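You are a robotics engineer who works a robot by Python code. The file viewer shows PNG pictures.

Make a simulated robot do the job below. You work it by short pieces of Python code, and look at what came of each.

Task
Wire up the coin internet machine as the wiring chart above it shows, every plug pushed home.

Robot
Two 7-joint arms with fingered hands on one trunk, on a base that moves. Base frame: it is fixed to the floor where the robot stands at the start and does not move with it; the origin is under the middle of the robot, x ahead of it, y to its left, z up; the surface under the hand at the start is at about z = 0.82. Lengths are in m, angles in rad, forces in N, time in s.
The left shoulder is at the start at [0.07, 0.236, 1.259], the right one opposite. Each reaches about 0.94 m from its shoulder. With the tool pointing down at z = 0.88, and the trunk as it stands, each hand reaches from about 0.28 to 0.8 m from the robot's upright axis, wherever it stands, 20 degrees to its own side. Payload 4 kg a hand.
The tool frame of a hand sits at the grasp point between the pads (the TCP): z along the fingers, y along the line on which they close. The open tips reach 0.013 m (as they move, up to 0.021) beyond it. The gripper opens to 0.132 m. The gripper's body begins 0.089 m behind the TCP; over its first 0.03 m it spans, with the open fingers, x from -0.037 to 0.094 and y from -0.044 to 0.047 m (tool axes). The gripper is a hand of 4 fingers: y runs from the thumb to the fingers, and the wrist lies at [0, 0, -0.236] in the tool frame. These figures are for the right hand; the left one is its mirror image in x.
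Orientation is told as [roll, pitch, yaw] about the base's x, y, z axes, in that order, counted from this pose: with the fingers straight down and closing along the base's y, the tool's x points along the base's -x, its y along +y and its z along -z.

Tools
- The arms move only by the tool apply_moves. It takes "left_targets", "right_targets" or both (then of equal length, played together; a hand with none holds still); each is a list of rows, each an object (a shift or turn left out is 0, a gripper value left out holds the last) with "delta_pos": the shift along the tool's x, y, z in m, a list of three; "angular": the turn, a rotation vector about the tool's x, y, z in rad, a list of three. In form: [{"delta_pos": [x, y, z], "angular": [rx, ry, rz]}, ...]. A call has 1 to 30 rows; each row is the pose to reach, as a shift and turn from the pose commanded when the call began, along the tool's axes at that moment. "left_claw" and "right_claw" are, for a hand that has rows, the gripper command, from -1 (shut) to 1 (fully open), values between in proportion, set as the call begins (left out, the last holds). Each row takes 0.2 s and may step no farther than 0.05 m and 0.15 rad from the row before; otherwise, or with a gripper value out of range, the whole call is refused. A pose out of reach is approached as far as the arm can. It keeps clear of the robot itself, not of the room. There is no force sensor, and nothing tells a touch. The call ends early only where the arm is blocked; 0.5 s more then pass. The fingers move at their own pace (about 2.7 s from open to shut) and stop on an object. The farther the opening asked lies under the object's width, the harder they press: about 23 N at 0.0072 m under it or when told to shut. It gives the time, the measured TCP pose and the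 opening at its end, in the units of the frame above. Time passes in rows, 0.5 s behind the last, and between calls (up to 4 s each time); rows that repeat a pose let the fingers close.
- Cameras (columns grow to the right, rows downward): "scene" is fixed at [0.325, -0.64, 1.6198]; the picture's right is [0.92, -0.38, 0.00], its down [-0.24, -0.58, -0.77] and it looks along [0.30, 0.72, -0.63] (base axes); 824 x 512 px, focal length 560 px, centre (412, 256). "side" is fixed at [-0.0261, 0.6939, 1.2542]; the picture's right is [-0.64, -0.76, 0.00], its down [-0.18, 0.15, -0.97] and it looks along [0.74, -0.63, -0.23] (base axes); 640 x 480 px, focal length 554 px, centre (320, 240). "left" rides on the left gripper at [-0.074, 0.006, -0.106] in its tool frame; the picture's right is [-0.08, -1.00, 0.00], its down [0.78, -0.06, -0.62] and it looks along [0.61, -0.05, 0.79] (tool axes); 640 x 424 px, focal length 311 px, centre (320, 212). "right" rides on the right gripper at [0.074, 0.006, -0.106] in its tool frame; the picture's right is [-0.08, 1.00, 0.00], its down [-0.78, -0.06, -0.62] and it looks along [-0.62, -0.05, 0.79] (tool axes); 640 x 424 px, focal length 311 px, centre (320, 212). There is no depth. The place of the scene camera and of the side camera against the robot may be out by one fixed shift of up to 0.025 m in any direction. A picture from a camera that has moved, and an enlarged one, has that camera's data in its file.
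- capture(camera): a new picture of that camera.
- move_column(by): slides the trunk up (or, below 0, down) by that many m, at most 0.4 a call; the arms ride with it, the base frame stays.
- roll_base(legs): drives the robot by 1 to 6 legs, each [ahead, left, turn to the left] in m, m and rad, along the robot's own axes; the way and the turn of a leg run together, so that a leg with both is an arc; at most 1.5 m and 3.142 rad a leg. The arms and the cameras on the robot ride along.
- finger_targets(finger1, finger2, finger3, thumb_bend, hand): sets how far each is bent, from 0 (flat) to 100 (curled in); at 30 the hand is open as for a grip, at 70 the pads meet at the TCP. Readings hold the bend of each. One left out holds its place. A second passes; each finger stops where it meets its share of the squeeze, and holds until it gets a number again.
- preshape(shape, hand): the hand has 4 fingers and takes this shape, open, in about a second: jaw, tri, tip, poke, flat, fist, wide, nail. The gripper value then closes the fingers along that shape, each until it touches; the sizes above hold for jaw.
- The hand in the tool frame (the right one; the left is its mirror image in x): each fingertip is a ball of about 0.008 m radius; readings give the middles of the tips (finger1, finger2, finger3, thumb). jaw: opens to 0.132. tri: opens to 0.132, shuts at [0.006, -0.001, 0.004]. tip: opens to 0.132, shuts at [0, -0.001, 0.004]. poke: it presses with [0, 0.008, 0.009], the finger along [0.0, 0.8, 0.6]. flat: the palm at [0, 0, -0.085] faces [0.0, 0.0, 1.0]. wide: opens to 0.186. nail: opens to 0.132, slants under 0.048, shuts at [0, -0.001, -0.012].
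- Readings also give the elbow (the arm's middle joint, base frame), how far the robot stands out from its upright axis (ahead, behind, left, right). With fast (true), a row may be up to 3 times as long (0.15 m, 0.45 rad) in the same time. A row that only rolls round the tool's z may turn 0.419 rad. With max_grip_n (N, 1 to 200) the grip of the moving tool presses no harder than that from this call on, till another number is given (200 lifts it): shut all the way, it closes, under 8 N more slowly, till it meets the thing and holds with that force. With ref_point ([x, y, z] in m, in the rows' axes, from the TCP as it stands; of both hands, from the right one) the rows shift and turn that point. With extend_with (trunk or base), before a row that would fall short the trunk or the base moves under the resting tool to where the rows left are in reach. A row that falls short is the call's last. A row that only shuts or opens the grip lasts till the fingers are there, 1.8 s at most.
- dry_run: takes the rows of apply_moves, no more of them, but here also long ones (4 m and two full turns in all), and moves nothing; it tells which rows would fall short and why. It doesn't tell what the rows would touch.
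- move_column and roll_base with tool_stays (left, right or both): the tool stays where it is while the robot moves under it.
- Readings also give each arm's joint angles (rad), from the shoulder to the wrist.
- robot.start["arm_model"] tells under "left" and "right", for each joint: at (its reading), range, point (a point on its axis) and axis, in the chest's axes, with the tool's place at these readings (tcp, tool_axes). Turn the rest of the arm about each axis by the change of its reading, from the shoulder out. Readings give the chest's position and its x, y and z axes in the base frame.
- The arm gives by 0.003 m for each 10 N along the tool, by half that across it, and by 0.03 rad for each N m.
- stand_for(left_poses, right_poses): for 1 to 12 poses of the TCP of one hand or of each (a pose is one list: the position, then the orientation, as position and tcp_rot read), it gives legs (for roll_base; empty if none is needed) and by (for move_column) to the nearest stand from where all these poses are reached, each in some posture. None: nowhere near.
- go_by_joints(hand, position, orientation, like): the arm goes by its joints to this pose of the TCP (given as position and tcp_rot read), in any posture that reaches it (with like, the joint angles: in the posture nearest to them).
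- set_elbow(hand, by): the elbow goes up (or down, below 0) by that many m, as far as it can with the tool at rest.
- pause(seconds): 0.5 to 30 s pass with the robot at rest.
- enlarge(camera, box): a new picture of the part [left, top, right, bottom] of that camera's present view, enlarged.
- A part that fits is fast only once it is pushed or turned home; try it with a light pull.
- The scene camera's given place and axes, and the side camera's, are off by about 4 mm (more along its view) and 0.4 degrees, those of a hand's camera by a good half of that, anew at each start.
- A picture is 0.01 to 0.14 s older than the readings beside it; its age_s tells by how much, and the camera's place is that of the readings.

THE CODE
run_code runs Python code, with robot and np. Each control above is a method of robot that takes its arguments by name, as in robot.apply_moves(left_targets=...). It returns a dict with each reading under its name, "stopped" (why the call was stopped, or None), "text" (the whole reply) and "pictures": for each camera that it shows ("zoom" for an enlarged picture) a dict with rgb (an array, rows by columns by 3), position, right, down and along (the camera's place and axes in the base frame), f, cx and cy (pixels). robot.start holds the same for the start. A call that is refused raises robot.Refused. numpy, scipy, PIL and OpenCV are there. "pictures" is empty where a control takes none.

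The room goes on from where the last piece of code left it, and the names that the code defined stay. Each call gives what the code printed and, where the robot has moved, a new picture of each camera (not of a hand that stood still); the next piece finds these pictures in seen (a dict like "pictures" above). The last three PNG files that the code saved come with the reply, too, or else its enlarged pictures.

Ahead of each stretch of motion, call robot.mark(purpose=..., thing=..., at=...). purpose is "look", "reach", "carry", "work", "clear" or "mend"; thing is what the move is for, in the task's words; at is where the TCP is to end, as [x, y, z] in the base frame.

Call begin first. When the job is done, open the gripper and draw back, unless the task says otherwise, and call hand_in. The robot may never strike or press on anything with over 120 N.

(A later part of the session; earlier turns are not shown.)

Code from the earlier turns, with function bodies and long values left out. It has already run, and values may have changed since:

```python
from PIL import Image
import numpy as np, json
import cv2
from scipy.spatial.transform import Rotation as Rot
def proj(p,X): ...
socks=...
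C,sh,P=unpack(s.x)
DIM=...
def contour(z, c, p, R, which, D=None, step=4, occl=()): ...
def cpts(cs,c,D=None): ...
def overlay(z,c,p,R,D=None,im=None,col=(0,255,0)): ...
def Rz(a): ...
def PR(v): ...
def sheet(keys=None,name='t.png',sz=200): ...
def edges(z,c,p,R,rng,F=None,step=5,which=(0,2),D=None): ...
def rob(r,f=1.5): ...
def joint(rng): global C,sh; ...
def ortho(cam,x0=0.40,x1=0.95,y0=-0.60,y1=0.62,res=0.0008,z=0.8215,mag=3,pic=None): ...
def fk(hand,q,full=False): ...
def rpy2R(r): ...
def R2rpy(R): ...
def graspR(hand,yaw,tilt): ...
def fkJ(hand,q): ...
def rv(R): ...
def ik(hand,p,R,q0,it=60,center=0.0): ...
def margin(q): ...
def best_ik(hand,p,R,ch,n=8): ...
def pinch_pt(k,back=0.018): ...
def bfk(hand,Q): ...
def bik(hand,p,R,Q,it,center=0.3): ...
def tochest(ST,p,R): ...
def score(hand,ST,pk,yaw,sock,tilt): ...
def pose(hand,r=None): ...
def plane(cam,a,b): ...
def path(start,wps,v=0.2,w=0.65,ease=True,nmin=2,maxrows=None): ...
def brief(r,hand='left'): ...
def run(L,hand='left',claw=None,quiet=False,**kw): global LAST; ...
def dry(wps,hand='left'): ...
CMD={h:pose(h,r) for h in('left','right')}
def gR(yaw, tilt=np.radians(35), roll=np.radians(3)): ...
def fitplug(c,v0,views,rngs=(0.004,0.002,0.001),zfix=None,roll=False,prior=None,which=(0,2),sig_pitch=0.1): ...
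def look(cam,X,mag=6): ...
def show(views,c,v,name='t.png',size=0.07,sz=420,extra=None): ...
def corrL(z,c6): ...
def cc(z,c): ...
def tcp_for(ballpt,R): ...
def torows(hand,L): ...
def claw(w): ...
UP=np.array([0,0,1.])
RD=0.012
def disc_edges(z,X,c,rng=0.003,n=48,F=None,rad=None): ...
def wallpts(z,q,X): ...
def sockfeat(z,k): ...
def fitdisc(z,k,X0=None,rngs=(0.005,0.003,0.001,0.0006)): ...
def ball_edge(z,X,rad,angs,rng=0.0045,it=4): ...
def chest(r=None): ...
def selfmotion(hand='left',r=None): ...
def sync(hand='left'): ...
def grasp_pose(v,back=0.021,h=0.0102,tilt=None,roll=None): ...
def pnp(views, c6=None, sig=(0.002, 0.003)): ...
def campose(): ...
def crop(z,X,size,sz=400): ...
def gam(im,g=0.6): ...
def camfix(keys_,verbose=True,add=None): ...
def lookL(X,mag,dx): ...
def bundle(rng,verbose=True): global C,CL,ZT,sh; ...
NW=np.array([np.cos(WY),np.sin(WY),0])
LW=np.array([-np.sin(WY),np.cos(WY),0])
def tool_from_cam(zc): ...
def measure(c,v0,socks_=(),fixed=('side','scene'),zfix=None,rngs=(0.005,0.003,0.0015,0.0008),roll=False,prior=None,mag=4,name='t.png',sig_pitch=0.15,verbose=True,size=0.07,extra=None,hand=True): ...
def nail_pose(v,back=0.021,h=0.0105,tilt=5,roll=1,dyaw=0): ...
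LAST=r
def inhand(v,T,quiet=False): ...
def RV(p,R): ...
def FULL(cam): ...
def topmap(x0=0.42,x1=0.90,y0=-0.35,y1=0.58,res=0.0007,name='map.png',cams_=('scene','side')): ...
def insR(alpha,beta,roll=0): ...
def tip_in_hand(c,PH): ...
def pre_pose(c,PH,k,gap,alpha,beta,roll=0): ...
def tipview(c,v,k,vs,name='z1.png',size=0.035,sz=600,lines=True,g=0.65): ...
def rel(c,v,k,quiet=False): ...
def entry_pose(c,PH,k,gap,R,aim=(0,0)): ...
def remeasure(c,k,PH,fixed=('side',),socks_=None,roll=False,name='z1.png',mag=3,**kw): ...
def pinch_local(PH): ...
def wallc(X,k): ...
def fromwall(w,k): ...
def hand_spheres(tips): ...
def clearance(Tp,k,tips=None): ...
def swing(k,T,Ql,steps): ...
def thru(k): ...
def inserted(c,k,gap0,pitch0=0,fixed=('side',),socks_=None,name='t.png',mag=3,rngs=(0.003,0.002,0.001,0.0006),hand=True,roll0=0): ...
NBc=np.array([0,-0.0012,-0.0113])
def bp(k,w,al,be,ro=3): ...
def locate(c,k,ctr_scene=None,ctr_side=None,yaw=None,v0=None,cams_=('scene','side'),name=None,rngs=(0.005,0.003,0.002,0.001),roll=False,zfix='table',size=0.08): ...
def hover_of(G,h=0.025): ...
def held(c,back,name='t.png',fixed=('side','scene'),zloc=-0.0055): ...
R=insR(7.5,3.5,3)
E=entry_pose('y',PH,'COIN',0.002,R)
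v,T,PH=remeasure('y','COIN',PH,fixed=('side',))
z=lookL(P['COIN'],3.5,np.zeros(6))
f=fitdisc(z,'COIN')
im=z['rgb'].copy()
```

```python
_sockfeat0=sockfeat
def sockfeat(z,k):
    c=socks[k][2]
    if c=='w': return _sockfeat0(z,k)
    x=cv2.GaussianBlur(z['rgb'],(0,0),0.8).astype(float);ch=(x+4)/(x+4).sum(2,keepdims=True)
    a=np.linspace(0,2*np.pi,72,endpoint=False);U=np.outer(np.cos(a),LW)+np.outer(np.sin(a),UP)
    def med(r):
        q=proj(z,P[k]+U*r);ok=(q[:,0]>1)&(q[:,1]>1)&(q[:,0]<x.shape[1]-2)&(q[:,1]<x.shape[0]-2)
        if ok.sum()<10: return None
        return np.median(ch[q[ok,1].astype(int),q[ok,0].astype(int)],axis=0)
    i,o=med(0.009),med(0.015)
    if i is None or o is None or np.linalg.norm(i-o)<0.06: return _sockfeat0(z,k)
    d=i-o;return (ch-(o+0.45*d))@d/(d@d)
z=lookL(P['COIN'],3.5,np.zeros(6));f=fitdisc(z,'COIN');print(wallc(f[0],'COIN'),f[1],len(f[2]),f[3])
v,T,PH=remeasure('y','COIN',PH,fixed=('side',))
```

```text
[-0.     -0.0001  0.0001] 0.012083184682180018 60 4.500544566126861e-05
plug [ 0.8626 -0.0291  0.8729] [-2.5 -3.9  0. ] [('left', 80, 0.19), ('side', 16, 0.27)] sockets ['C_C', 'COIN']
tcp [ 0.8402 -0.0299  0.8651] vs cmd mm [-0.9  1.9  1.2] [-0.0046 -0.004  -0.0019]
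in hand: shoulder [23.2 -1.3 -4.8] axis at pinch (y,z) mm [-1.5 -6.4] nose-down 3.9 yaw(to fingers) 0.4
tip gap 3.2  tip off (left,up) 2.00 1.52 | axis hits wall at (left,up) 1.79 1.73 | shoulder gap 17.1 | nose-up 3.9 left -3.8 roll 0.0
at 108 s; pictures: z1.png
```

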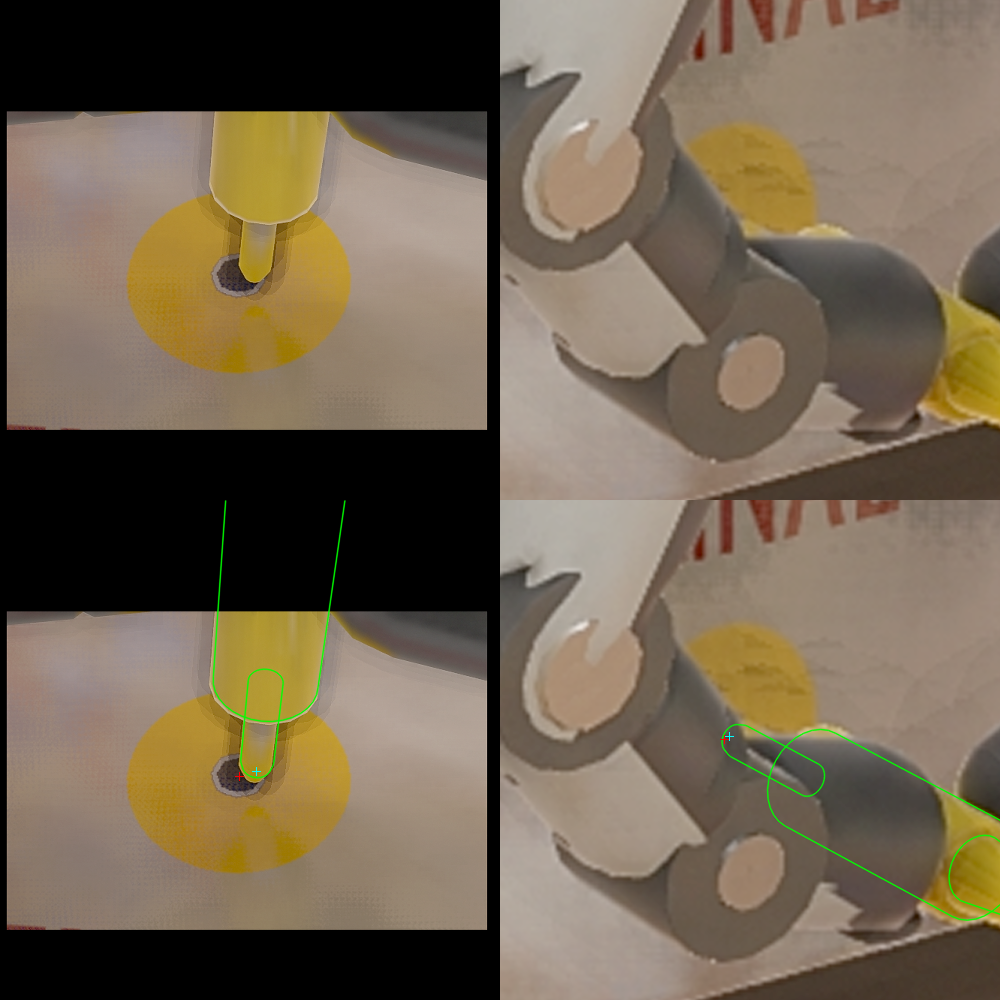

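```python
CMD['left']=T
R=T[1]
E=entry_pose('y',PH,'COIN',0.0005,R)
run([(E[0]-NW*0.0015,R),E])
v,T,PH=remeasure('y','COIN',PH,fixed=('side',))
```

```text
t 109.1 stopped None | pos [ 0.8427 -0.0326  0.8624] err mm [-0.2 -0.8 -1.1] rot err [-0.0007  0.0009  0.0004] | grip 0.0041 q [1.122, 0.586, -1.693, 0.712, -0.904, -0.019, 0.731] chest z 1.4506
plug [ 0.8654 -0.032   0.8702] [-2.5 -3.4  0. ] [('left', 87, 0.21), ('side', 18, 0.19)] sockets ['C_C', 'COIN']
tcp [ 0.8425 -0.0328  0.8627] vs cmd mm [-0.4 -1.  -0.8] [-0.      0.      0.0001]
in hand: shoulder [23.6 -1.4 -4.4] axis at pinch (y,z) mm [-1.5 -6.2] nose-down 4.3 yaw(to fingers) 0.4
tip gap 0.4  tip off (left,up) -0.96 -1.31 | axis hits wall at (left,up) -0.99 -1.28 | shoulder gap 14.4 | nose-up 3.4 left -3.8 roll 0.0
at 109 s; pictures: scene, side, z1.png
```

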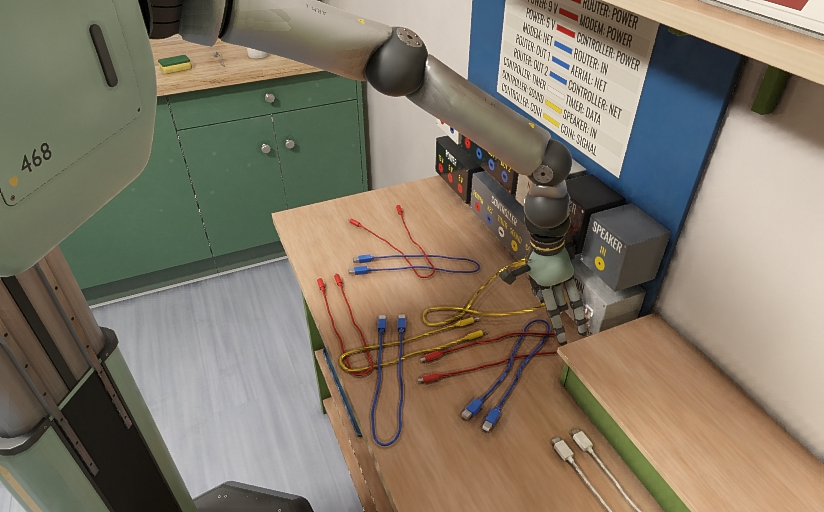

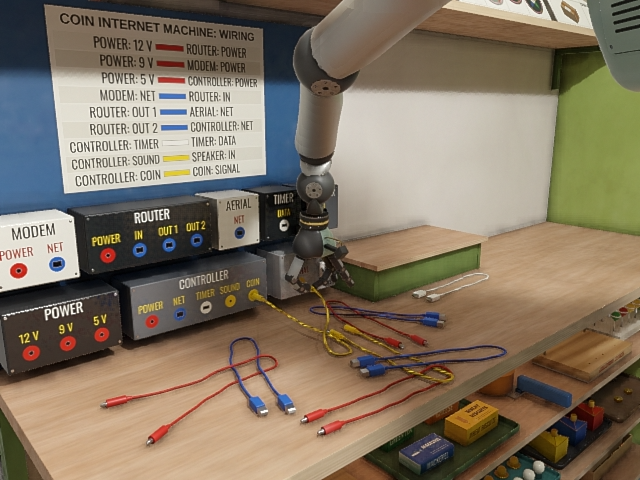

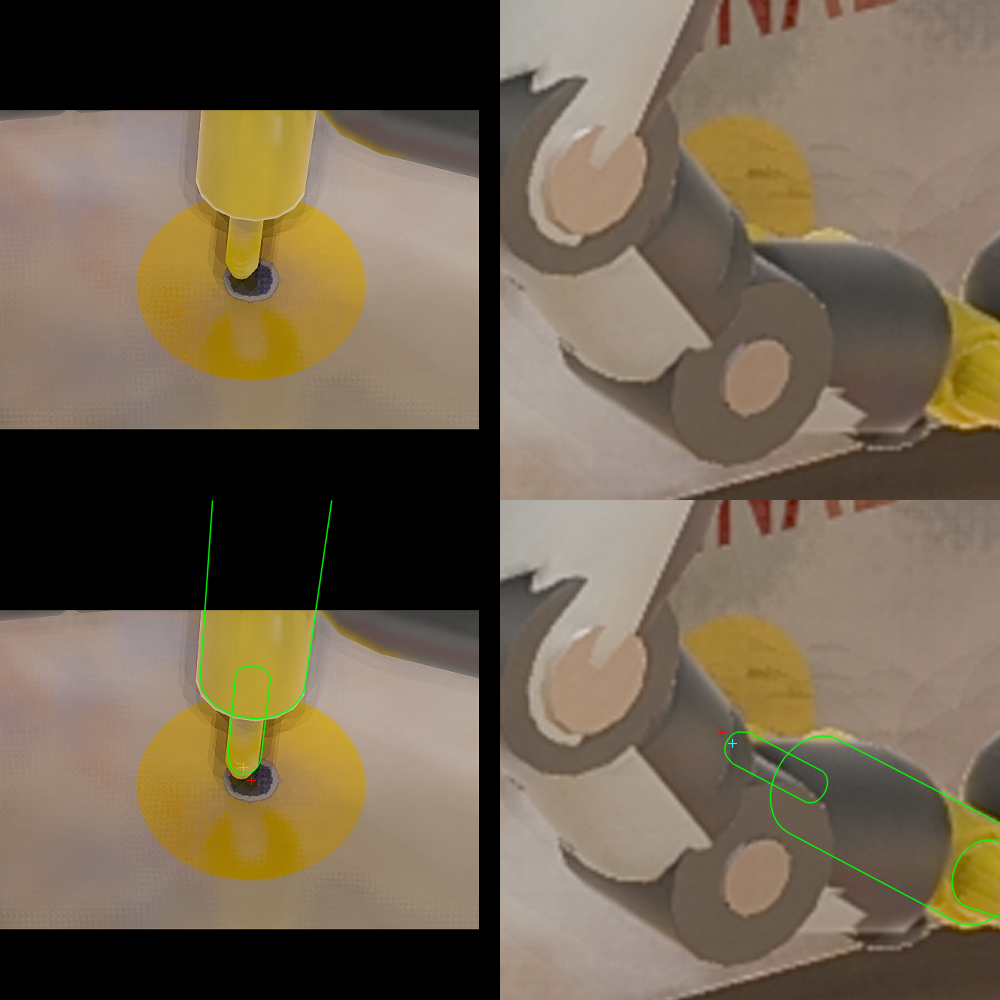

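```python
def sync(T,g=1.0):
    p,R=CMD['left'];CMD['left']=(p+g*(T[0]-p),Rot.from_rotvec(g*rv(T[1]@R.T)).as_matrix()@R)
sync(T,0.65)
Ql=pinch_local(PH);R=insR(7.5,3.5,3)
def entry_rows(c,PH,k,R,steps):
    """steps: (tip gap, share of the way of the pinch onto the axis)"""
    Ql=pinch_local(PH);out=[]
    for gap,s in steps:
        E=entry_pose(c,PH,k,gap,R);w=wallc(E[0]+R@Ql,k);w[1:]*=(1-s);out.append((fromwall(w,k)-R@Ql,R))
    return out
L=entry_rows('y',PH,'COIN',R,[(0,0),(-0.0015,0),(-0.003,0.2),(-0.0045,0.55),(-0.0058,0.8)])
print(clearance(L[-1],'COIN'))
robot.mark(purpose='work',thing='yellow plug into COIN SIGNAL socket',at=L[-1][0].tolist())
run(L)
v,T,vs=inserted('y','COIN',0.009,1);PH=inhand(v,T)
```

```text
(np.float64(0.0017706696329814336), 8)
t 110.3 stopped None | pos [ 0.8483 -0.0339  0.8657] err mm [-0.4 -0.1 -0.2] rot err [0.0001 0.0077 0.0011] | grip 0.0041 q [1.131, 0.546, -1.703, 0.628, -0.922, 0.021, 0.703] chest z 1.4513
plug [ 0.8704 -0.0318  0.8721] [ 0.9 -1.1 -0. ] [('left', 77, 0.23), ('side', 17, 0.19)] sockets ['C_C']
tcp [ 0.848  -0.0341  0.8658] vs cmd mm [-0.7 -0.4 -0.1] [-0.0008  0.0065  0.001 ]
tip gap -4.6  tip off (left,up) -0.10 0.10 | axis hits wall at (left,up) -0.08 0.01 | shoulder gap 9.3 | nose-up 1.1 left -0.4 roll -0.0
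in hand: shoulder [22.9 -2.8 -3.7] axis at pinch (y,z) mm [-1.6 -6.1] nose-down 5.8 yaw(to fingers) -3.0
at 110 s; pictures: scene, left, side, t.png
```

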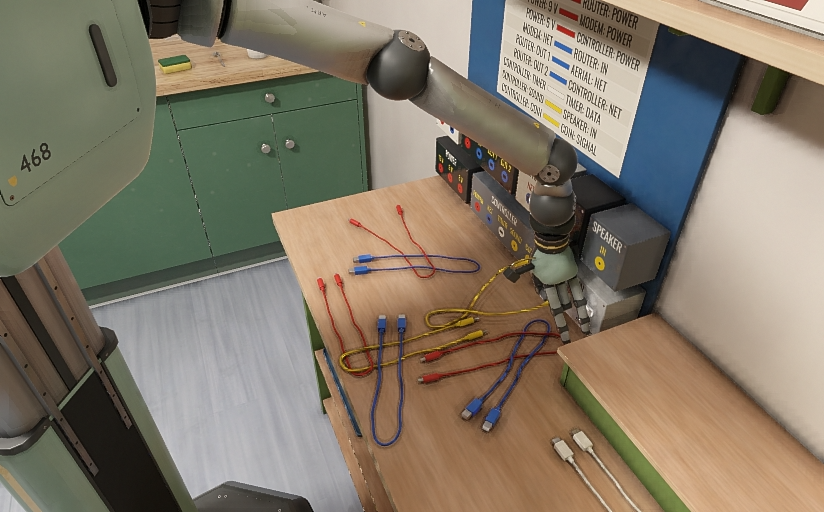

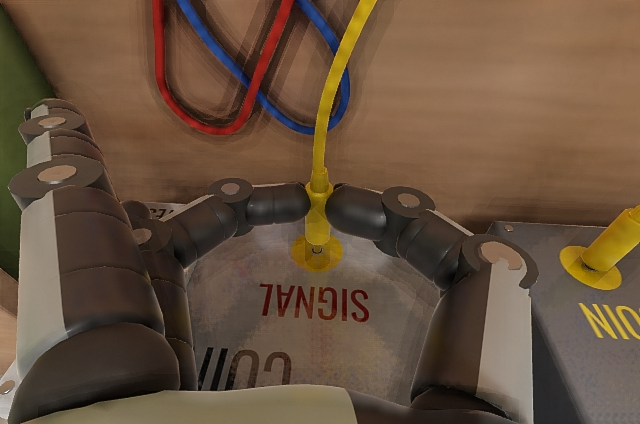

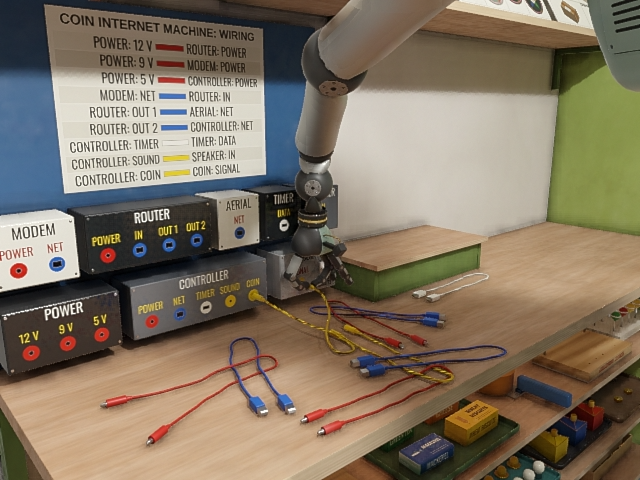

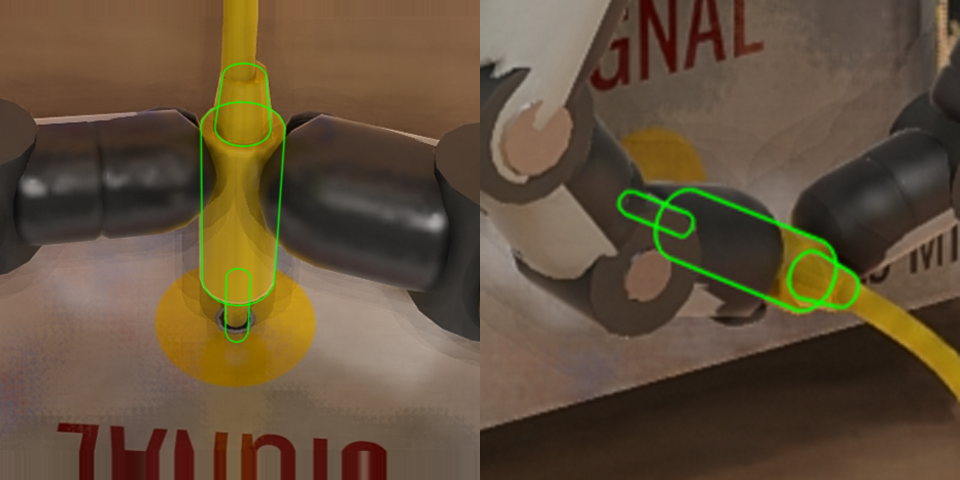

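```python
sync(T,0.6)
G=bp('COIN',[-0.0438,0,-0.004],14,3)
print(clearance(G,'COIN'))
robot.mark(purpose='reach',thing='neck of the yellow plug in COIN SIGNAL socket',at=G[0].tolist())
run([CMD['left']]*3+path(CMD['left'],[G],v=0.03,nmin=3),claw=claw(0.02),max_grip_n=200)
v,T,vs=inserted('y','COIN',0.0095,3);PH=inhand(v,T);print(wallc(T[0]+T[1]@NBc,'COIN'))
```

```text
(np.float64(0.01481909757101995), 4)
t 113.6 stopped None | pos [ 0.8396 -0.0331  0.858 ] err mm [1.  1.3 0.6] rot err [ 0.0009 -0.001   0.0005] | grip 0.0202 q [1.107, 0.665, -1.724, 0.918, -0.799, -0.18, 0.84] chest z 1.4529
plug [ 0.8706 -0.0316  0.8706] [ 0.4 -5.2  0. ] [('left', 104, 0.18), ('side', 27, 0.23)] sockets ['C_C']
tcp [ 0.8391 -0.0339  0.8584] vs cmd mm [0.5 0.5 1. ] [ 0.0004 -0.0011  0.0004]
tip gap -4.9  tip off (left,up) -0.02 -0.42 | axis hits wall at (left,up) 0.06 -0.87 | shoulder gap 9.1 | nose-up 5.2 left -0.9 roll 0.0
in hand: shoulder [33.5 -2.6 -4.3] axis at pinch (y,z) mm [-1.6 -9.5] nose-down 8.7 yaw(to fingers) -1.8
[-0.0433  0.0005 -0.003 ]
at 114 s; pictures: scene, left, side, t.png
```

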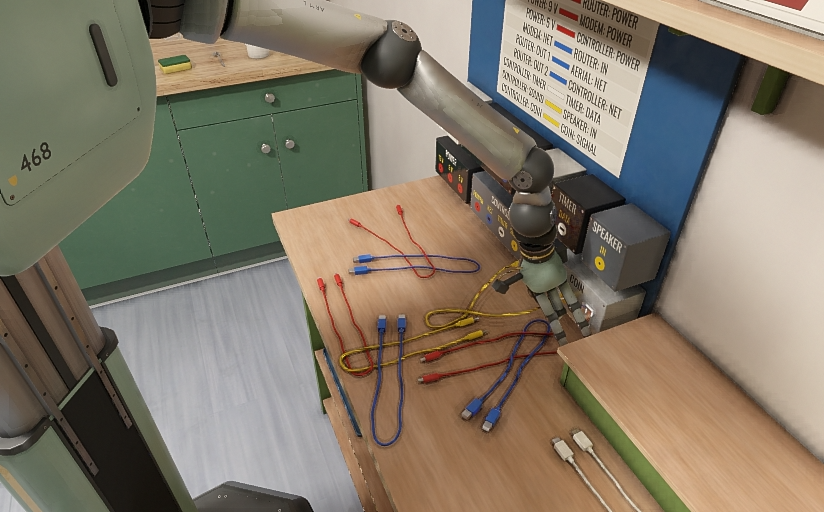

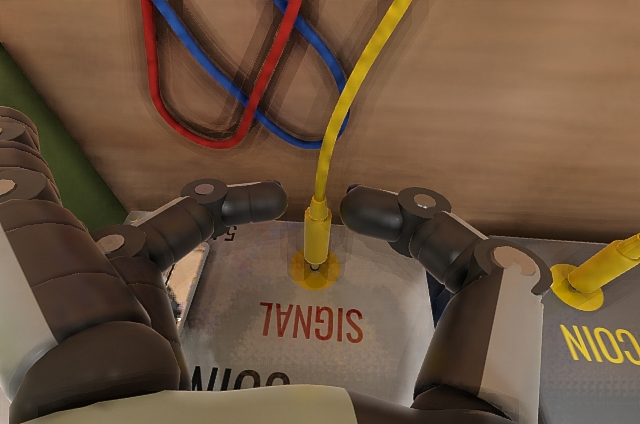

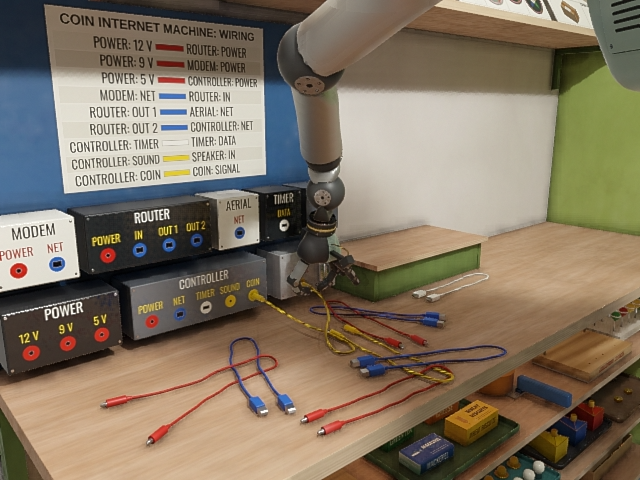

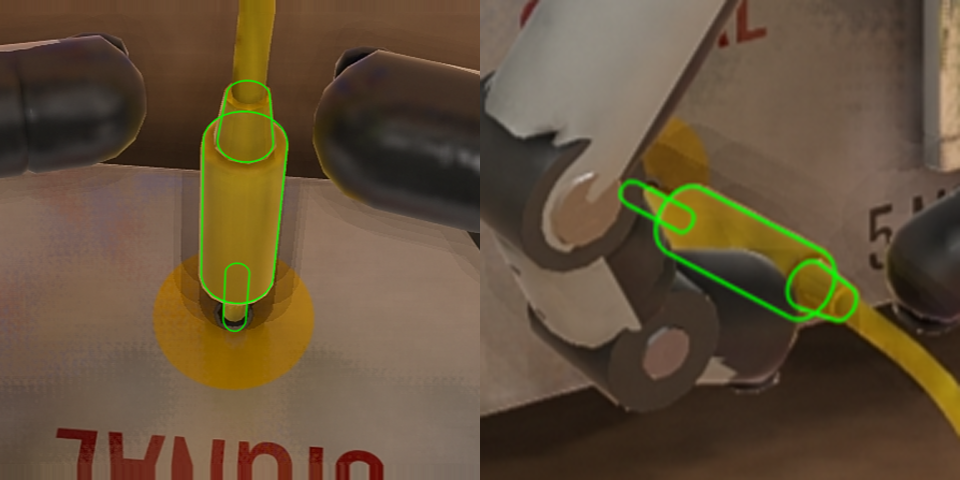

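```python
sync(T,0.7)
G=bp('COIN',[-0.0436,0.0005,-0.0055],14,3)
run([G]*3,claw=-1,max_grip_n=20)
v,T,vs=inserted('y','COIN',0.0095,3);PH=inhand(v,T);print(wallc(T[0]+T[1]@NBc,'COIN'),LAST['left_fingertips'])
```

```text
t 114.6 stopped None | pos [ 0.8399 -0.0318  0.8555] err mm [ 1.1  2.1 -0.4] rot err [ 0.0009 -0.001   0.0005] | grip 0.0027 q [1.105, 0.661, -1.724, 0.911, -0.796, -0.178, 0.836] chest z 1.453
plug [ 0.8705 -0.0315  0.8706] [ 0.5 -4.9 -0. ] [('left', 92, 0.18), ('side', 25, 0.22)] sockets ['C_C']
tcp [ 0.8392 -0.0332  0.8564] vs cmd mm [0.4 0.8 0.5] [ 0.0007 -0.0005 -0.0002]
tip gap -4.8  tip off (left,up) 0.13 -0.50 | axis hits wall at (left,up) 0.20 -0.91 | shoulder gap 9.2 | nose-up 4.9 left -0.8 roll -0.0
in hand: shoulder [33.8 -1.9 -6.3] axis at pinch (y,z) mm [ -0.8 -11.6] nose-down 9.0 yaw(to fingers) -1.9
[-0.0432  0.0012 -0.005 ] [[-0.0229, 0.102, -0.0128], [-0.0002, 0.0083, -0.0101], [0.0235, 0.1023, -0.0131], [0.0002, -0.0128, -0.0119]]
at 115 s; pictures: scene, left, side, t.png
```

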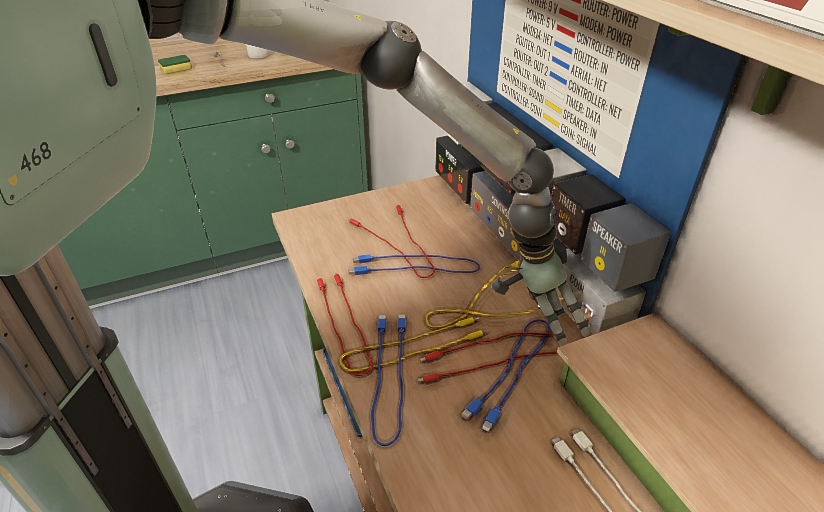

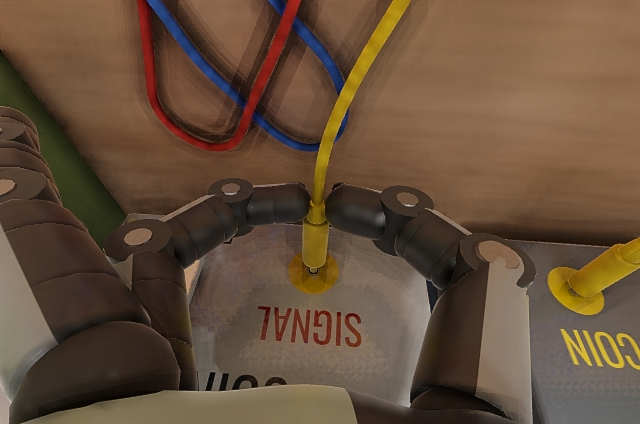

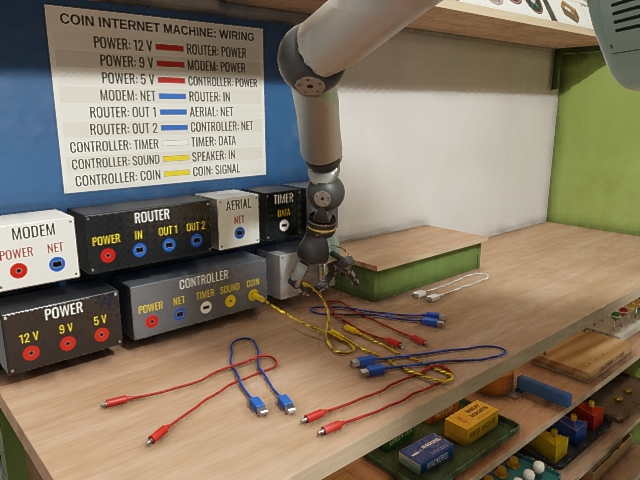

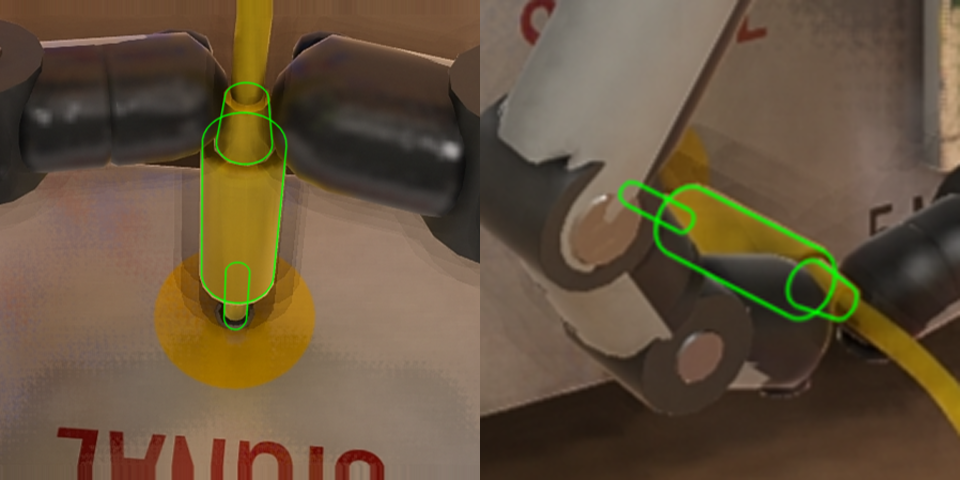

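```python
sync(T,0.7)
L=[bp('COIN',[-0.0436+d,0.0006,z],14,3) for d,z in((0.0003,-0.0025),(0.0015,-0.001),(0.004,-0.0006),(0.007,-0.0005),(0.0095,-0.0005),(0.0112,-0.0005))]
robot.mark(purpose='work',thing='push the yellow plug home in COIN SIGNAL socket',at=L[-1][0].tolist())
run(L)
v,T,vs=inserted('y','COIN',0.003,1);PH=inhand(v,T);print(wallc(T[0]+T[1]@NBc,'COIN'),LAST['left_fingertips'])
```

```text
t 116.2 stopped None | pos [ 0.845  -0.0341  0.8599] err mm [-5.  -0.5 -1. ] rot err [0.0039 0.0039 0.0002] | grip 0.0018 q [1.11, 0.642, -1.723, 0.864, -0.806, -0.154, 0.819] chest z 1.4523
plug [ 0.877  -0.0317  0.8722] [ 1.8  2.3 -0. ] [('left', 46, 0.18), ('side', 20, 0.17)] sockets ['C_C']
tcp [ 0.8451 -0.0342  0.8595] vs cmd mm [-4.9 -0.7 -1.4] [ 0.0041  0.003  -0.0001]
tip gap -11.2  tip off (left,up) 0.04 -0.62 | axis hits wall at (left,up) -0.05 -0.17 | shoulder gap 2.8 | nose-up -2.3 left 0.5 roll -0.0
in hand: shoulder [34.  -2.8 -5. ] axis at pinch (y,z) mm [ -0.6 -14.6] nose-down 15.9 yaw(to fingers) -3.7
[-0.0373  0.     -0.0019] [[-0.023, 0.0777, 0.0039], [0.0003, 0.0051, -0.0117], [0.0232, 0.0839, 0.0014], [-0.0003, -0.0115, -0.0138]]
at 117 s; pictures: scene, left, side, t.png
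```

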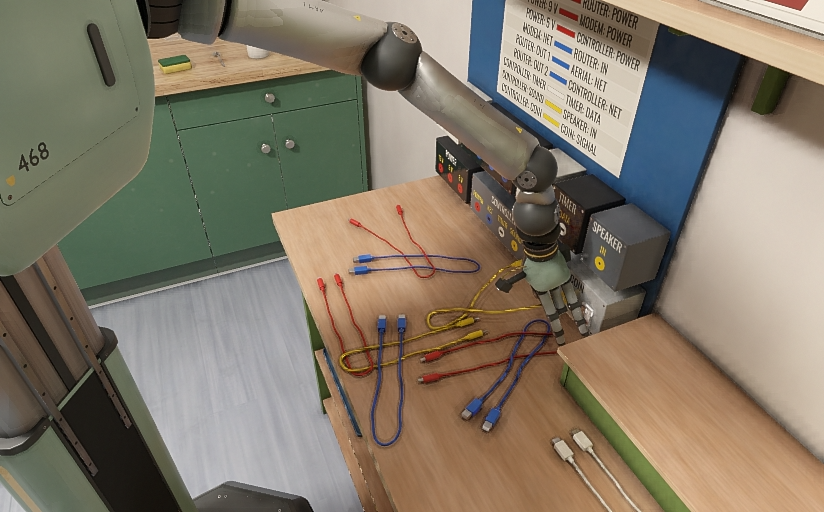

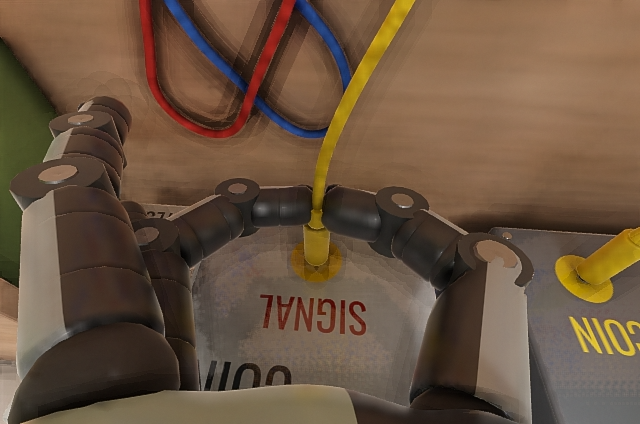

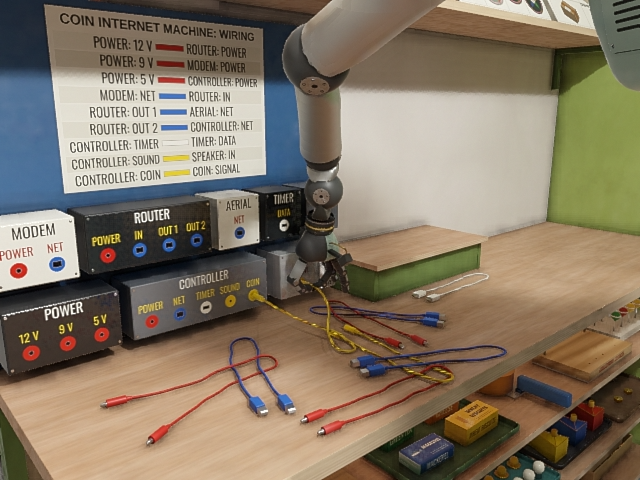

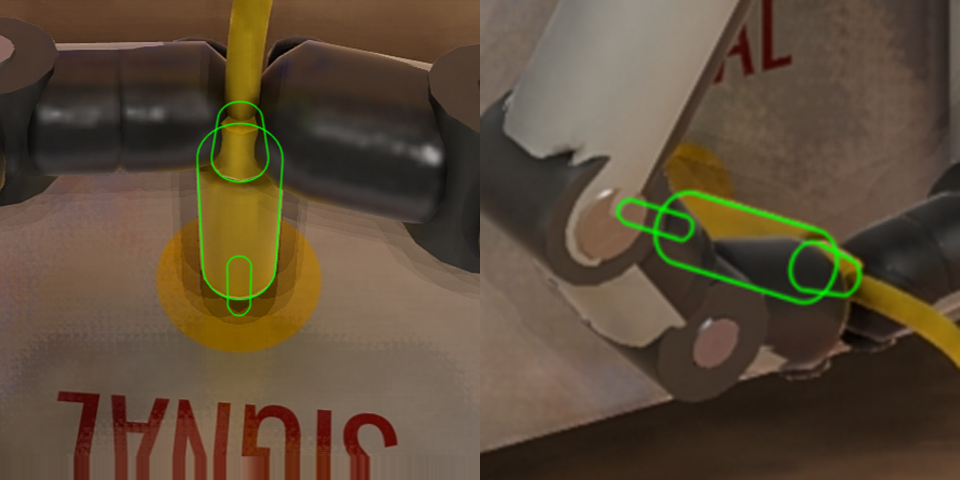

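```python
z=look('left',P['C_C']-NW*0.012,6);Image.fromarray(gam(z['rgb'],0.7)).save('a.png')
L=[bp('COIN',[-0.0436+d,0.0006,-0.0005],14,3) for d in(0.0128,0.0142)]
run(L)
v,T,vs=inserted('y','COIN',0.003,0);PH=inhand(v,T);print(wallc(T[0]+T[1]@NBc,'COIN'),LAST['left_fingertips'])
```

```text
t 119.4 stopped None | pos [ 0.8485 -0.0338  0.8593] err mm [-4.5 -0.3 -1.6] rot err [0.0039 0.0039 0.0002] | grip 0.0018 q [1.112, 0.634, -1.724, 0.843, -0.805, -0.143, 0.81] chest z 1.4523
plug [ 0.8807 -0.0318  0.8724] [ 1.7  0.8 -0. ] [('left', 64, 0.13), ('side', 18, 0.19)] sockets ['C_C']
tcp [ 0.8487 -0.0345  0.8595] vs cmd mm [-4.2 -0.9 -1.5] [0.0027 0.003  0.0012]
tip gap -14.9  tip off (left,up) -0.12 -0.06 | axis hits wall at (left,up) -0.22 0.15 | shoulder gap -0.9 | nose-up -0.8 left 0.4 roll -0.0
in hand: shoulder [34.1 -2.9 -5.2] axis at pinch (y,z) mm [ -0.9 -14. ] nose-down 14.5 yaw(to fingers) -3.4
[-0.0336 -0.0003 -0.002 ] [[-0.023, 0.0777, 0.0039], [0.0003, 0.0051, -0.0117], [0.0232, 0.0839, 0.0014], [-0.0003, -0.0115, -0.0138]]
at 119 s; pictures: scene, left, side, a.png, t.png
```

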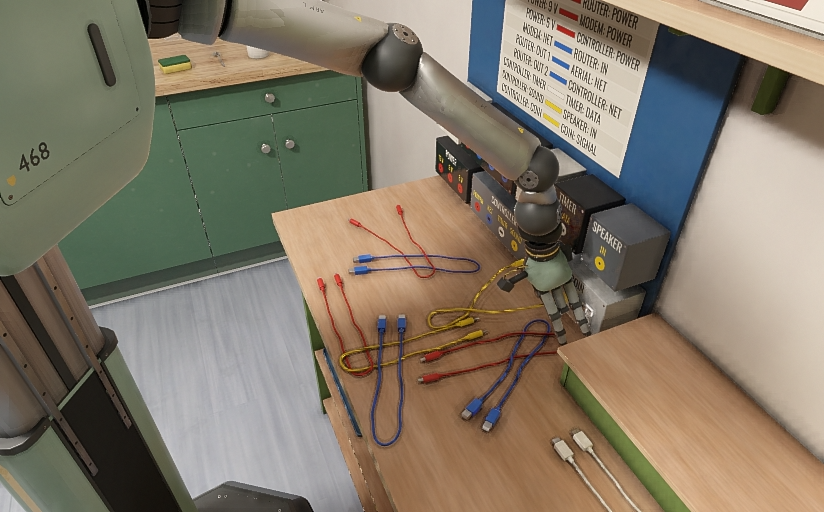

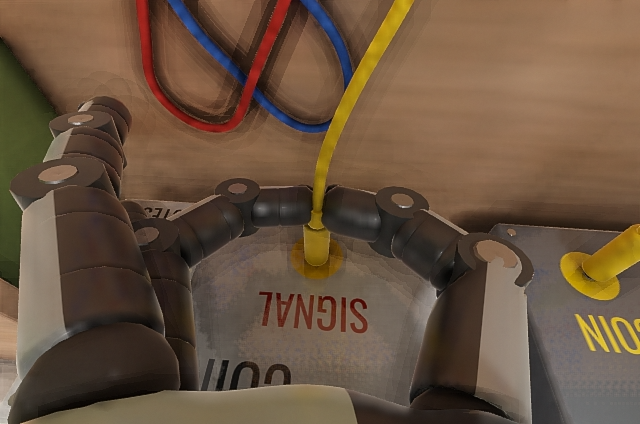

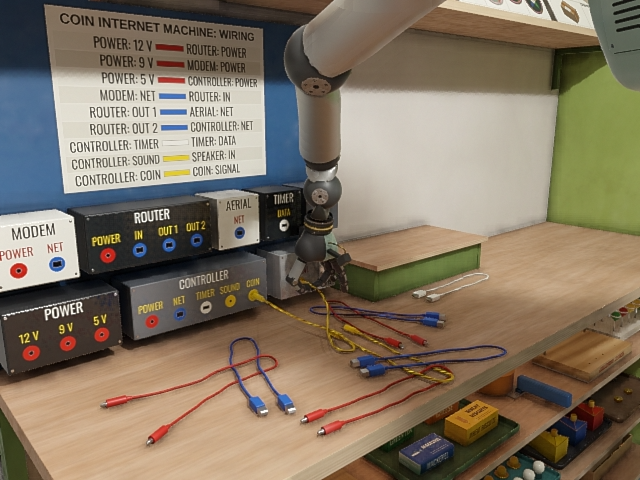

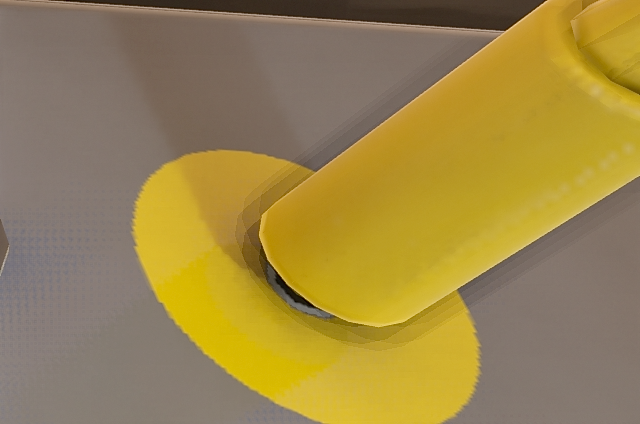

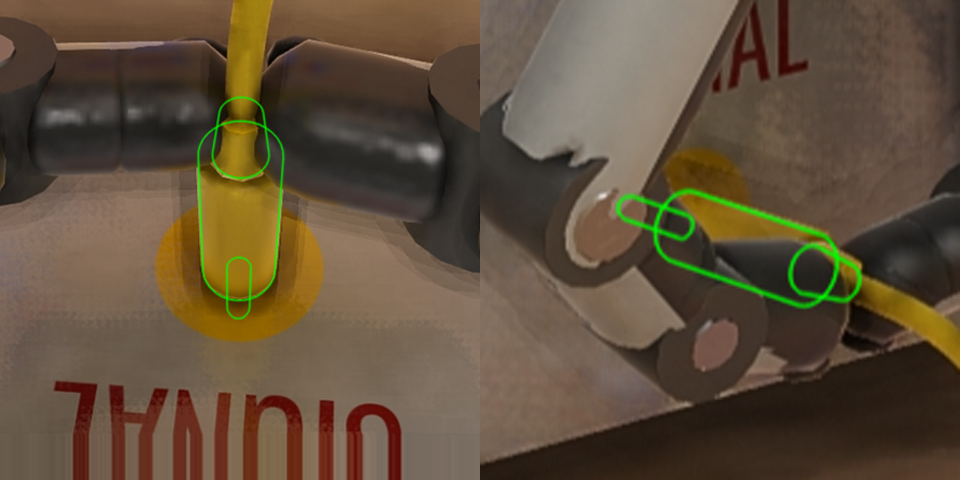

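```python
def seatview(c,k,name='z1.png',cams_=('left',),gaps=(0,0.0028),sz=640):
    tl=[]
    for cam in cams_:
        z=look(cam,P[k]-NW*0.006,6) if cam!='left' else lookL(P[k]-NW*0.004,6,np.zeros(6))
        f=fitdisc(z,k);X=P[k] if f is None else f[0]
        q=proj(z,X-NW*0.004);s=0.04*z['f']/((X-z['position'])@z['along']);sc_=sz/s
        M=np.array([[sc_,0,sz/2-q[0]*sc_+0.5*sc_-0.5],[0,sc_,sz/2-q[1]*sc_+0.5*sc_-0.5]])
        zz=dict(z);zz['rgb']=gam(cv2.warpAffine(z['rgb'],M,(sz,sz),flags=cv2.INTER_CUBIC),0.7);zz['f']=z['f']*sc_;zz['cx']=(z['cx']-q[0])*sc_+sz/2;zz['cy']=(z['cy']-q[1])*sc_+sz/2
        im=zz['rgb'].copy();a=np.linspace(0,2*np.pi,60);w,h=DIM[c][1]/2,DIM[c][2]/2
        if c in'ry': U=np.outer(np.cos(a)*w,LW)+np.outer(np.sin(a)*h,UP)
        else: U=np.array([sx*w*LW+sy*h*UP for sx,sy in((1,1),(1,-1),(-1,-1),(-1,1),(1,1))])
        for g,col in zip(gaps,((0,255,0),(255,0,255))):
            cv2.polylines(im,[np.int32(proj(zz,X-NW*g+U)*8)],False,col,1,cv2.LINE_AA,3)
        cv2.polylines(im,[np.int32(proj(zz,X+RD*(np.outer(np.cos(a),LW)+np.outer(np.sin(a),UP)))*8)],False,(0,255,255),1,cv2.LINE_AA,3)
        tl+= [zz['rgb'],im]
        print(cam,k,None if f is None else (np.round(wallc(f[0],k)*1000,1),len(f[2]),round(f[3]*1000,2)))
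    im=np.hstack(tl)
    if name: Image.fromarray(im).save(name)
    return im
Image.fromarray(np.vstack([seatview('y','COIN',None),seatview('y','C_C',None)])).save('z1.png')
```

```text
left COIN (array([-0. , -0.8,  1.2]), 60, 0.04)
left C_C (array([-0. , -1.6,  0.9]), 61, 0.05)
at 119 s; pictures: z1.png
```

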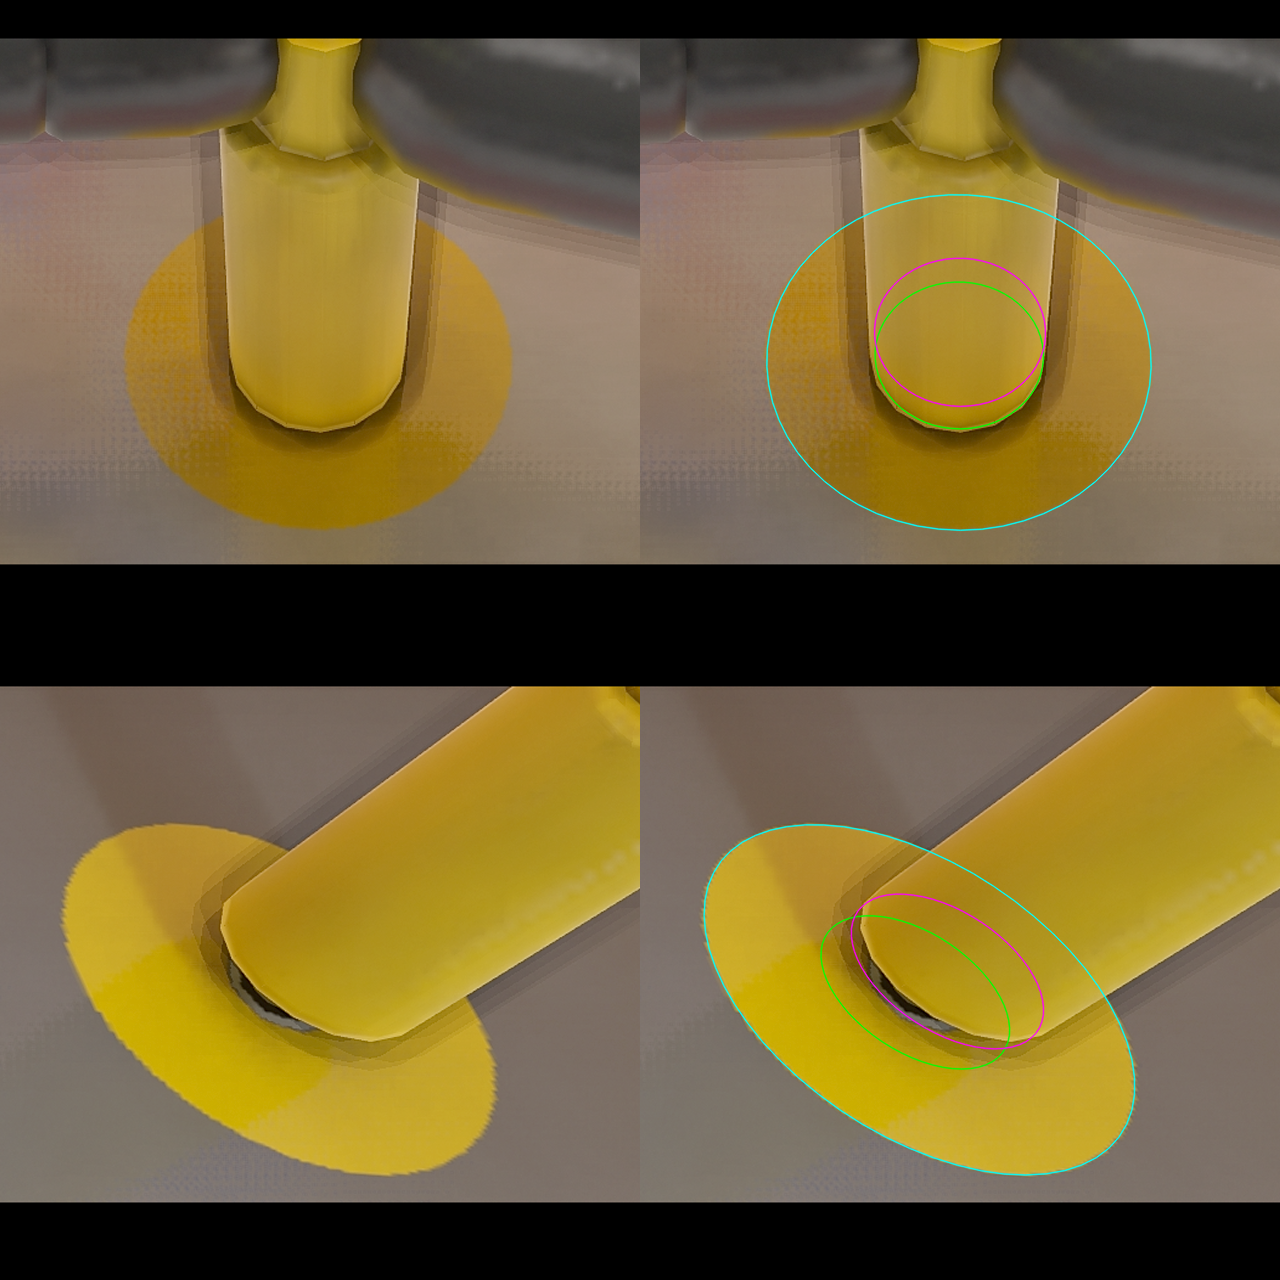

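```python
robot.mark(purpose='work',thing='light pull on the yellow plug in COIN SIGNAL socket',at=bp('COIN',[-0.0350,0.0006,-0.001],14,3)[0].tolist())
run([bp('COIN',[-0.0436+d,0.0006,-0.001],14,3) for d in(0.0115,0.0088)])
seatview('y','COIN','a.png')
G0=CMD['left'];G=bp('C_C',[-0.0383,0.0003,-0.0012],14,3)
up=lambda G,h,b=0,l=0:(G[0]+UP*h-NW*b+LW*l,G[1])
W=[up(G0,0.024,0.004,0.002),up(G0,0.03,0.006,0.03),up(G,0.03,0.003,-0.02),up(G,0.018,0.0,0)]
print(dry(W+[G]))
robot.mark(purpose='mend',thing='yellow plug in CONTROLLER COIN socket, not yet home',at=G[0].tolist())
run([G0]*2+path(G0,W,v=0.12),claw=claw(0.02),max_grip_n=200)
v,T,vs=inserted('y','C_C',0.0035,1,fixed=('side','scene'));PH=inhand(v,T);print(wallc(T[0]+T[1]@NBc,'C_C'))
```

```text
t 120.3 stopped None | pos [ 0.848  -0.0335  0.8595] err mm [ 0.4  0.1 -0.9] rot err [ 0.0019 -0.      0.0037] | grip 0.0013 q [1.11, 0.646, -1.719, 0.869, -0.803, -0.159, 0.817] chest z 1.4525
left COIN (array([-0. , -0.5, -1.6]), 60, 0.04)
every row is in reach
left fingertips at the last pose, as now bent (base frame): [[0.818, 0.013, 0.854], [0.838, 0.086, 0.871], [0.862, 0.007, 0.867], [0.838, 0.103, 0.872]]
t 123.7 stopped None | pos [0.8421 0.0905 0.8768] err mm [ 0.8 -0.3 -1.4] rot err [ 0.0019 -0.      0.0017] | grip 0.0208 q [1.073, 0.976, -1.693, 1.148, -0.756, -0.168, 0.744] chest z 1.4516
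plug [0.8736 0.0933 0.8725] [ 1.  -1.2 -0. ] [('left', 91, 0.11), ('side', 25, 0.17)] sockets ['C_T']
tcp [0.842  0.0906 0.8772] vs cmd mm [ 0.7 -0.2 -1. ] [0.0021 0.0009 0.0009]
tip gap -10.7  tip off (left,up) 0.07 0.52 | axis hits wall at (left,up) 0.13 0.30 | shoulder gap 3.3 | nose-up 1.2 left -0.3 roll -0.0
in hand: shoulder [29.5 -3.8 11.9] axis at pinch (y,z) mm [-2.5  5.3] nose-down 12.7 yaw(to fingers) -2.6
[-0.0376  0.0001  0.0158]
at 124 s; pictures: scene, left, side, a.png, t.png
```

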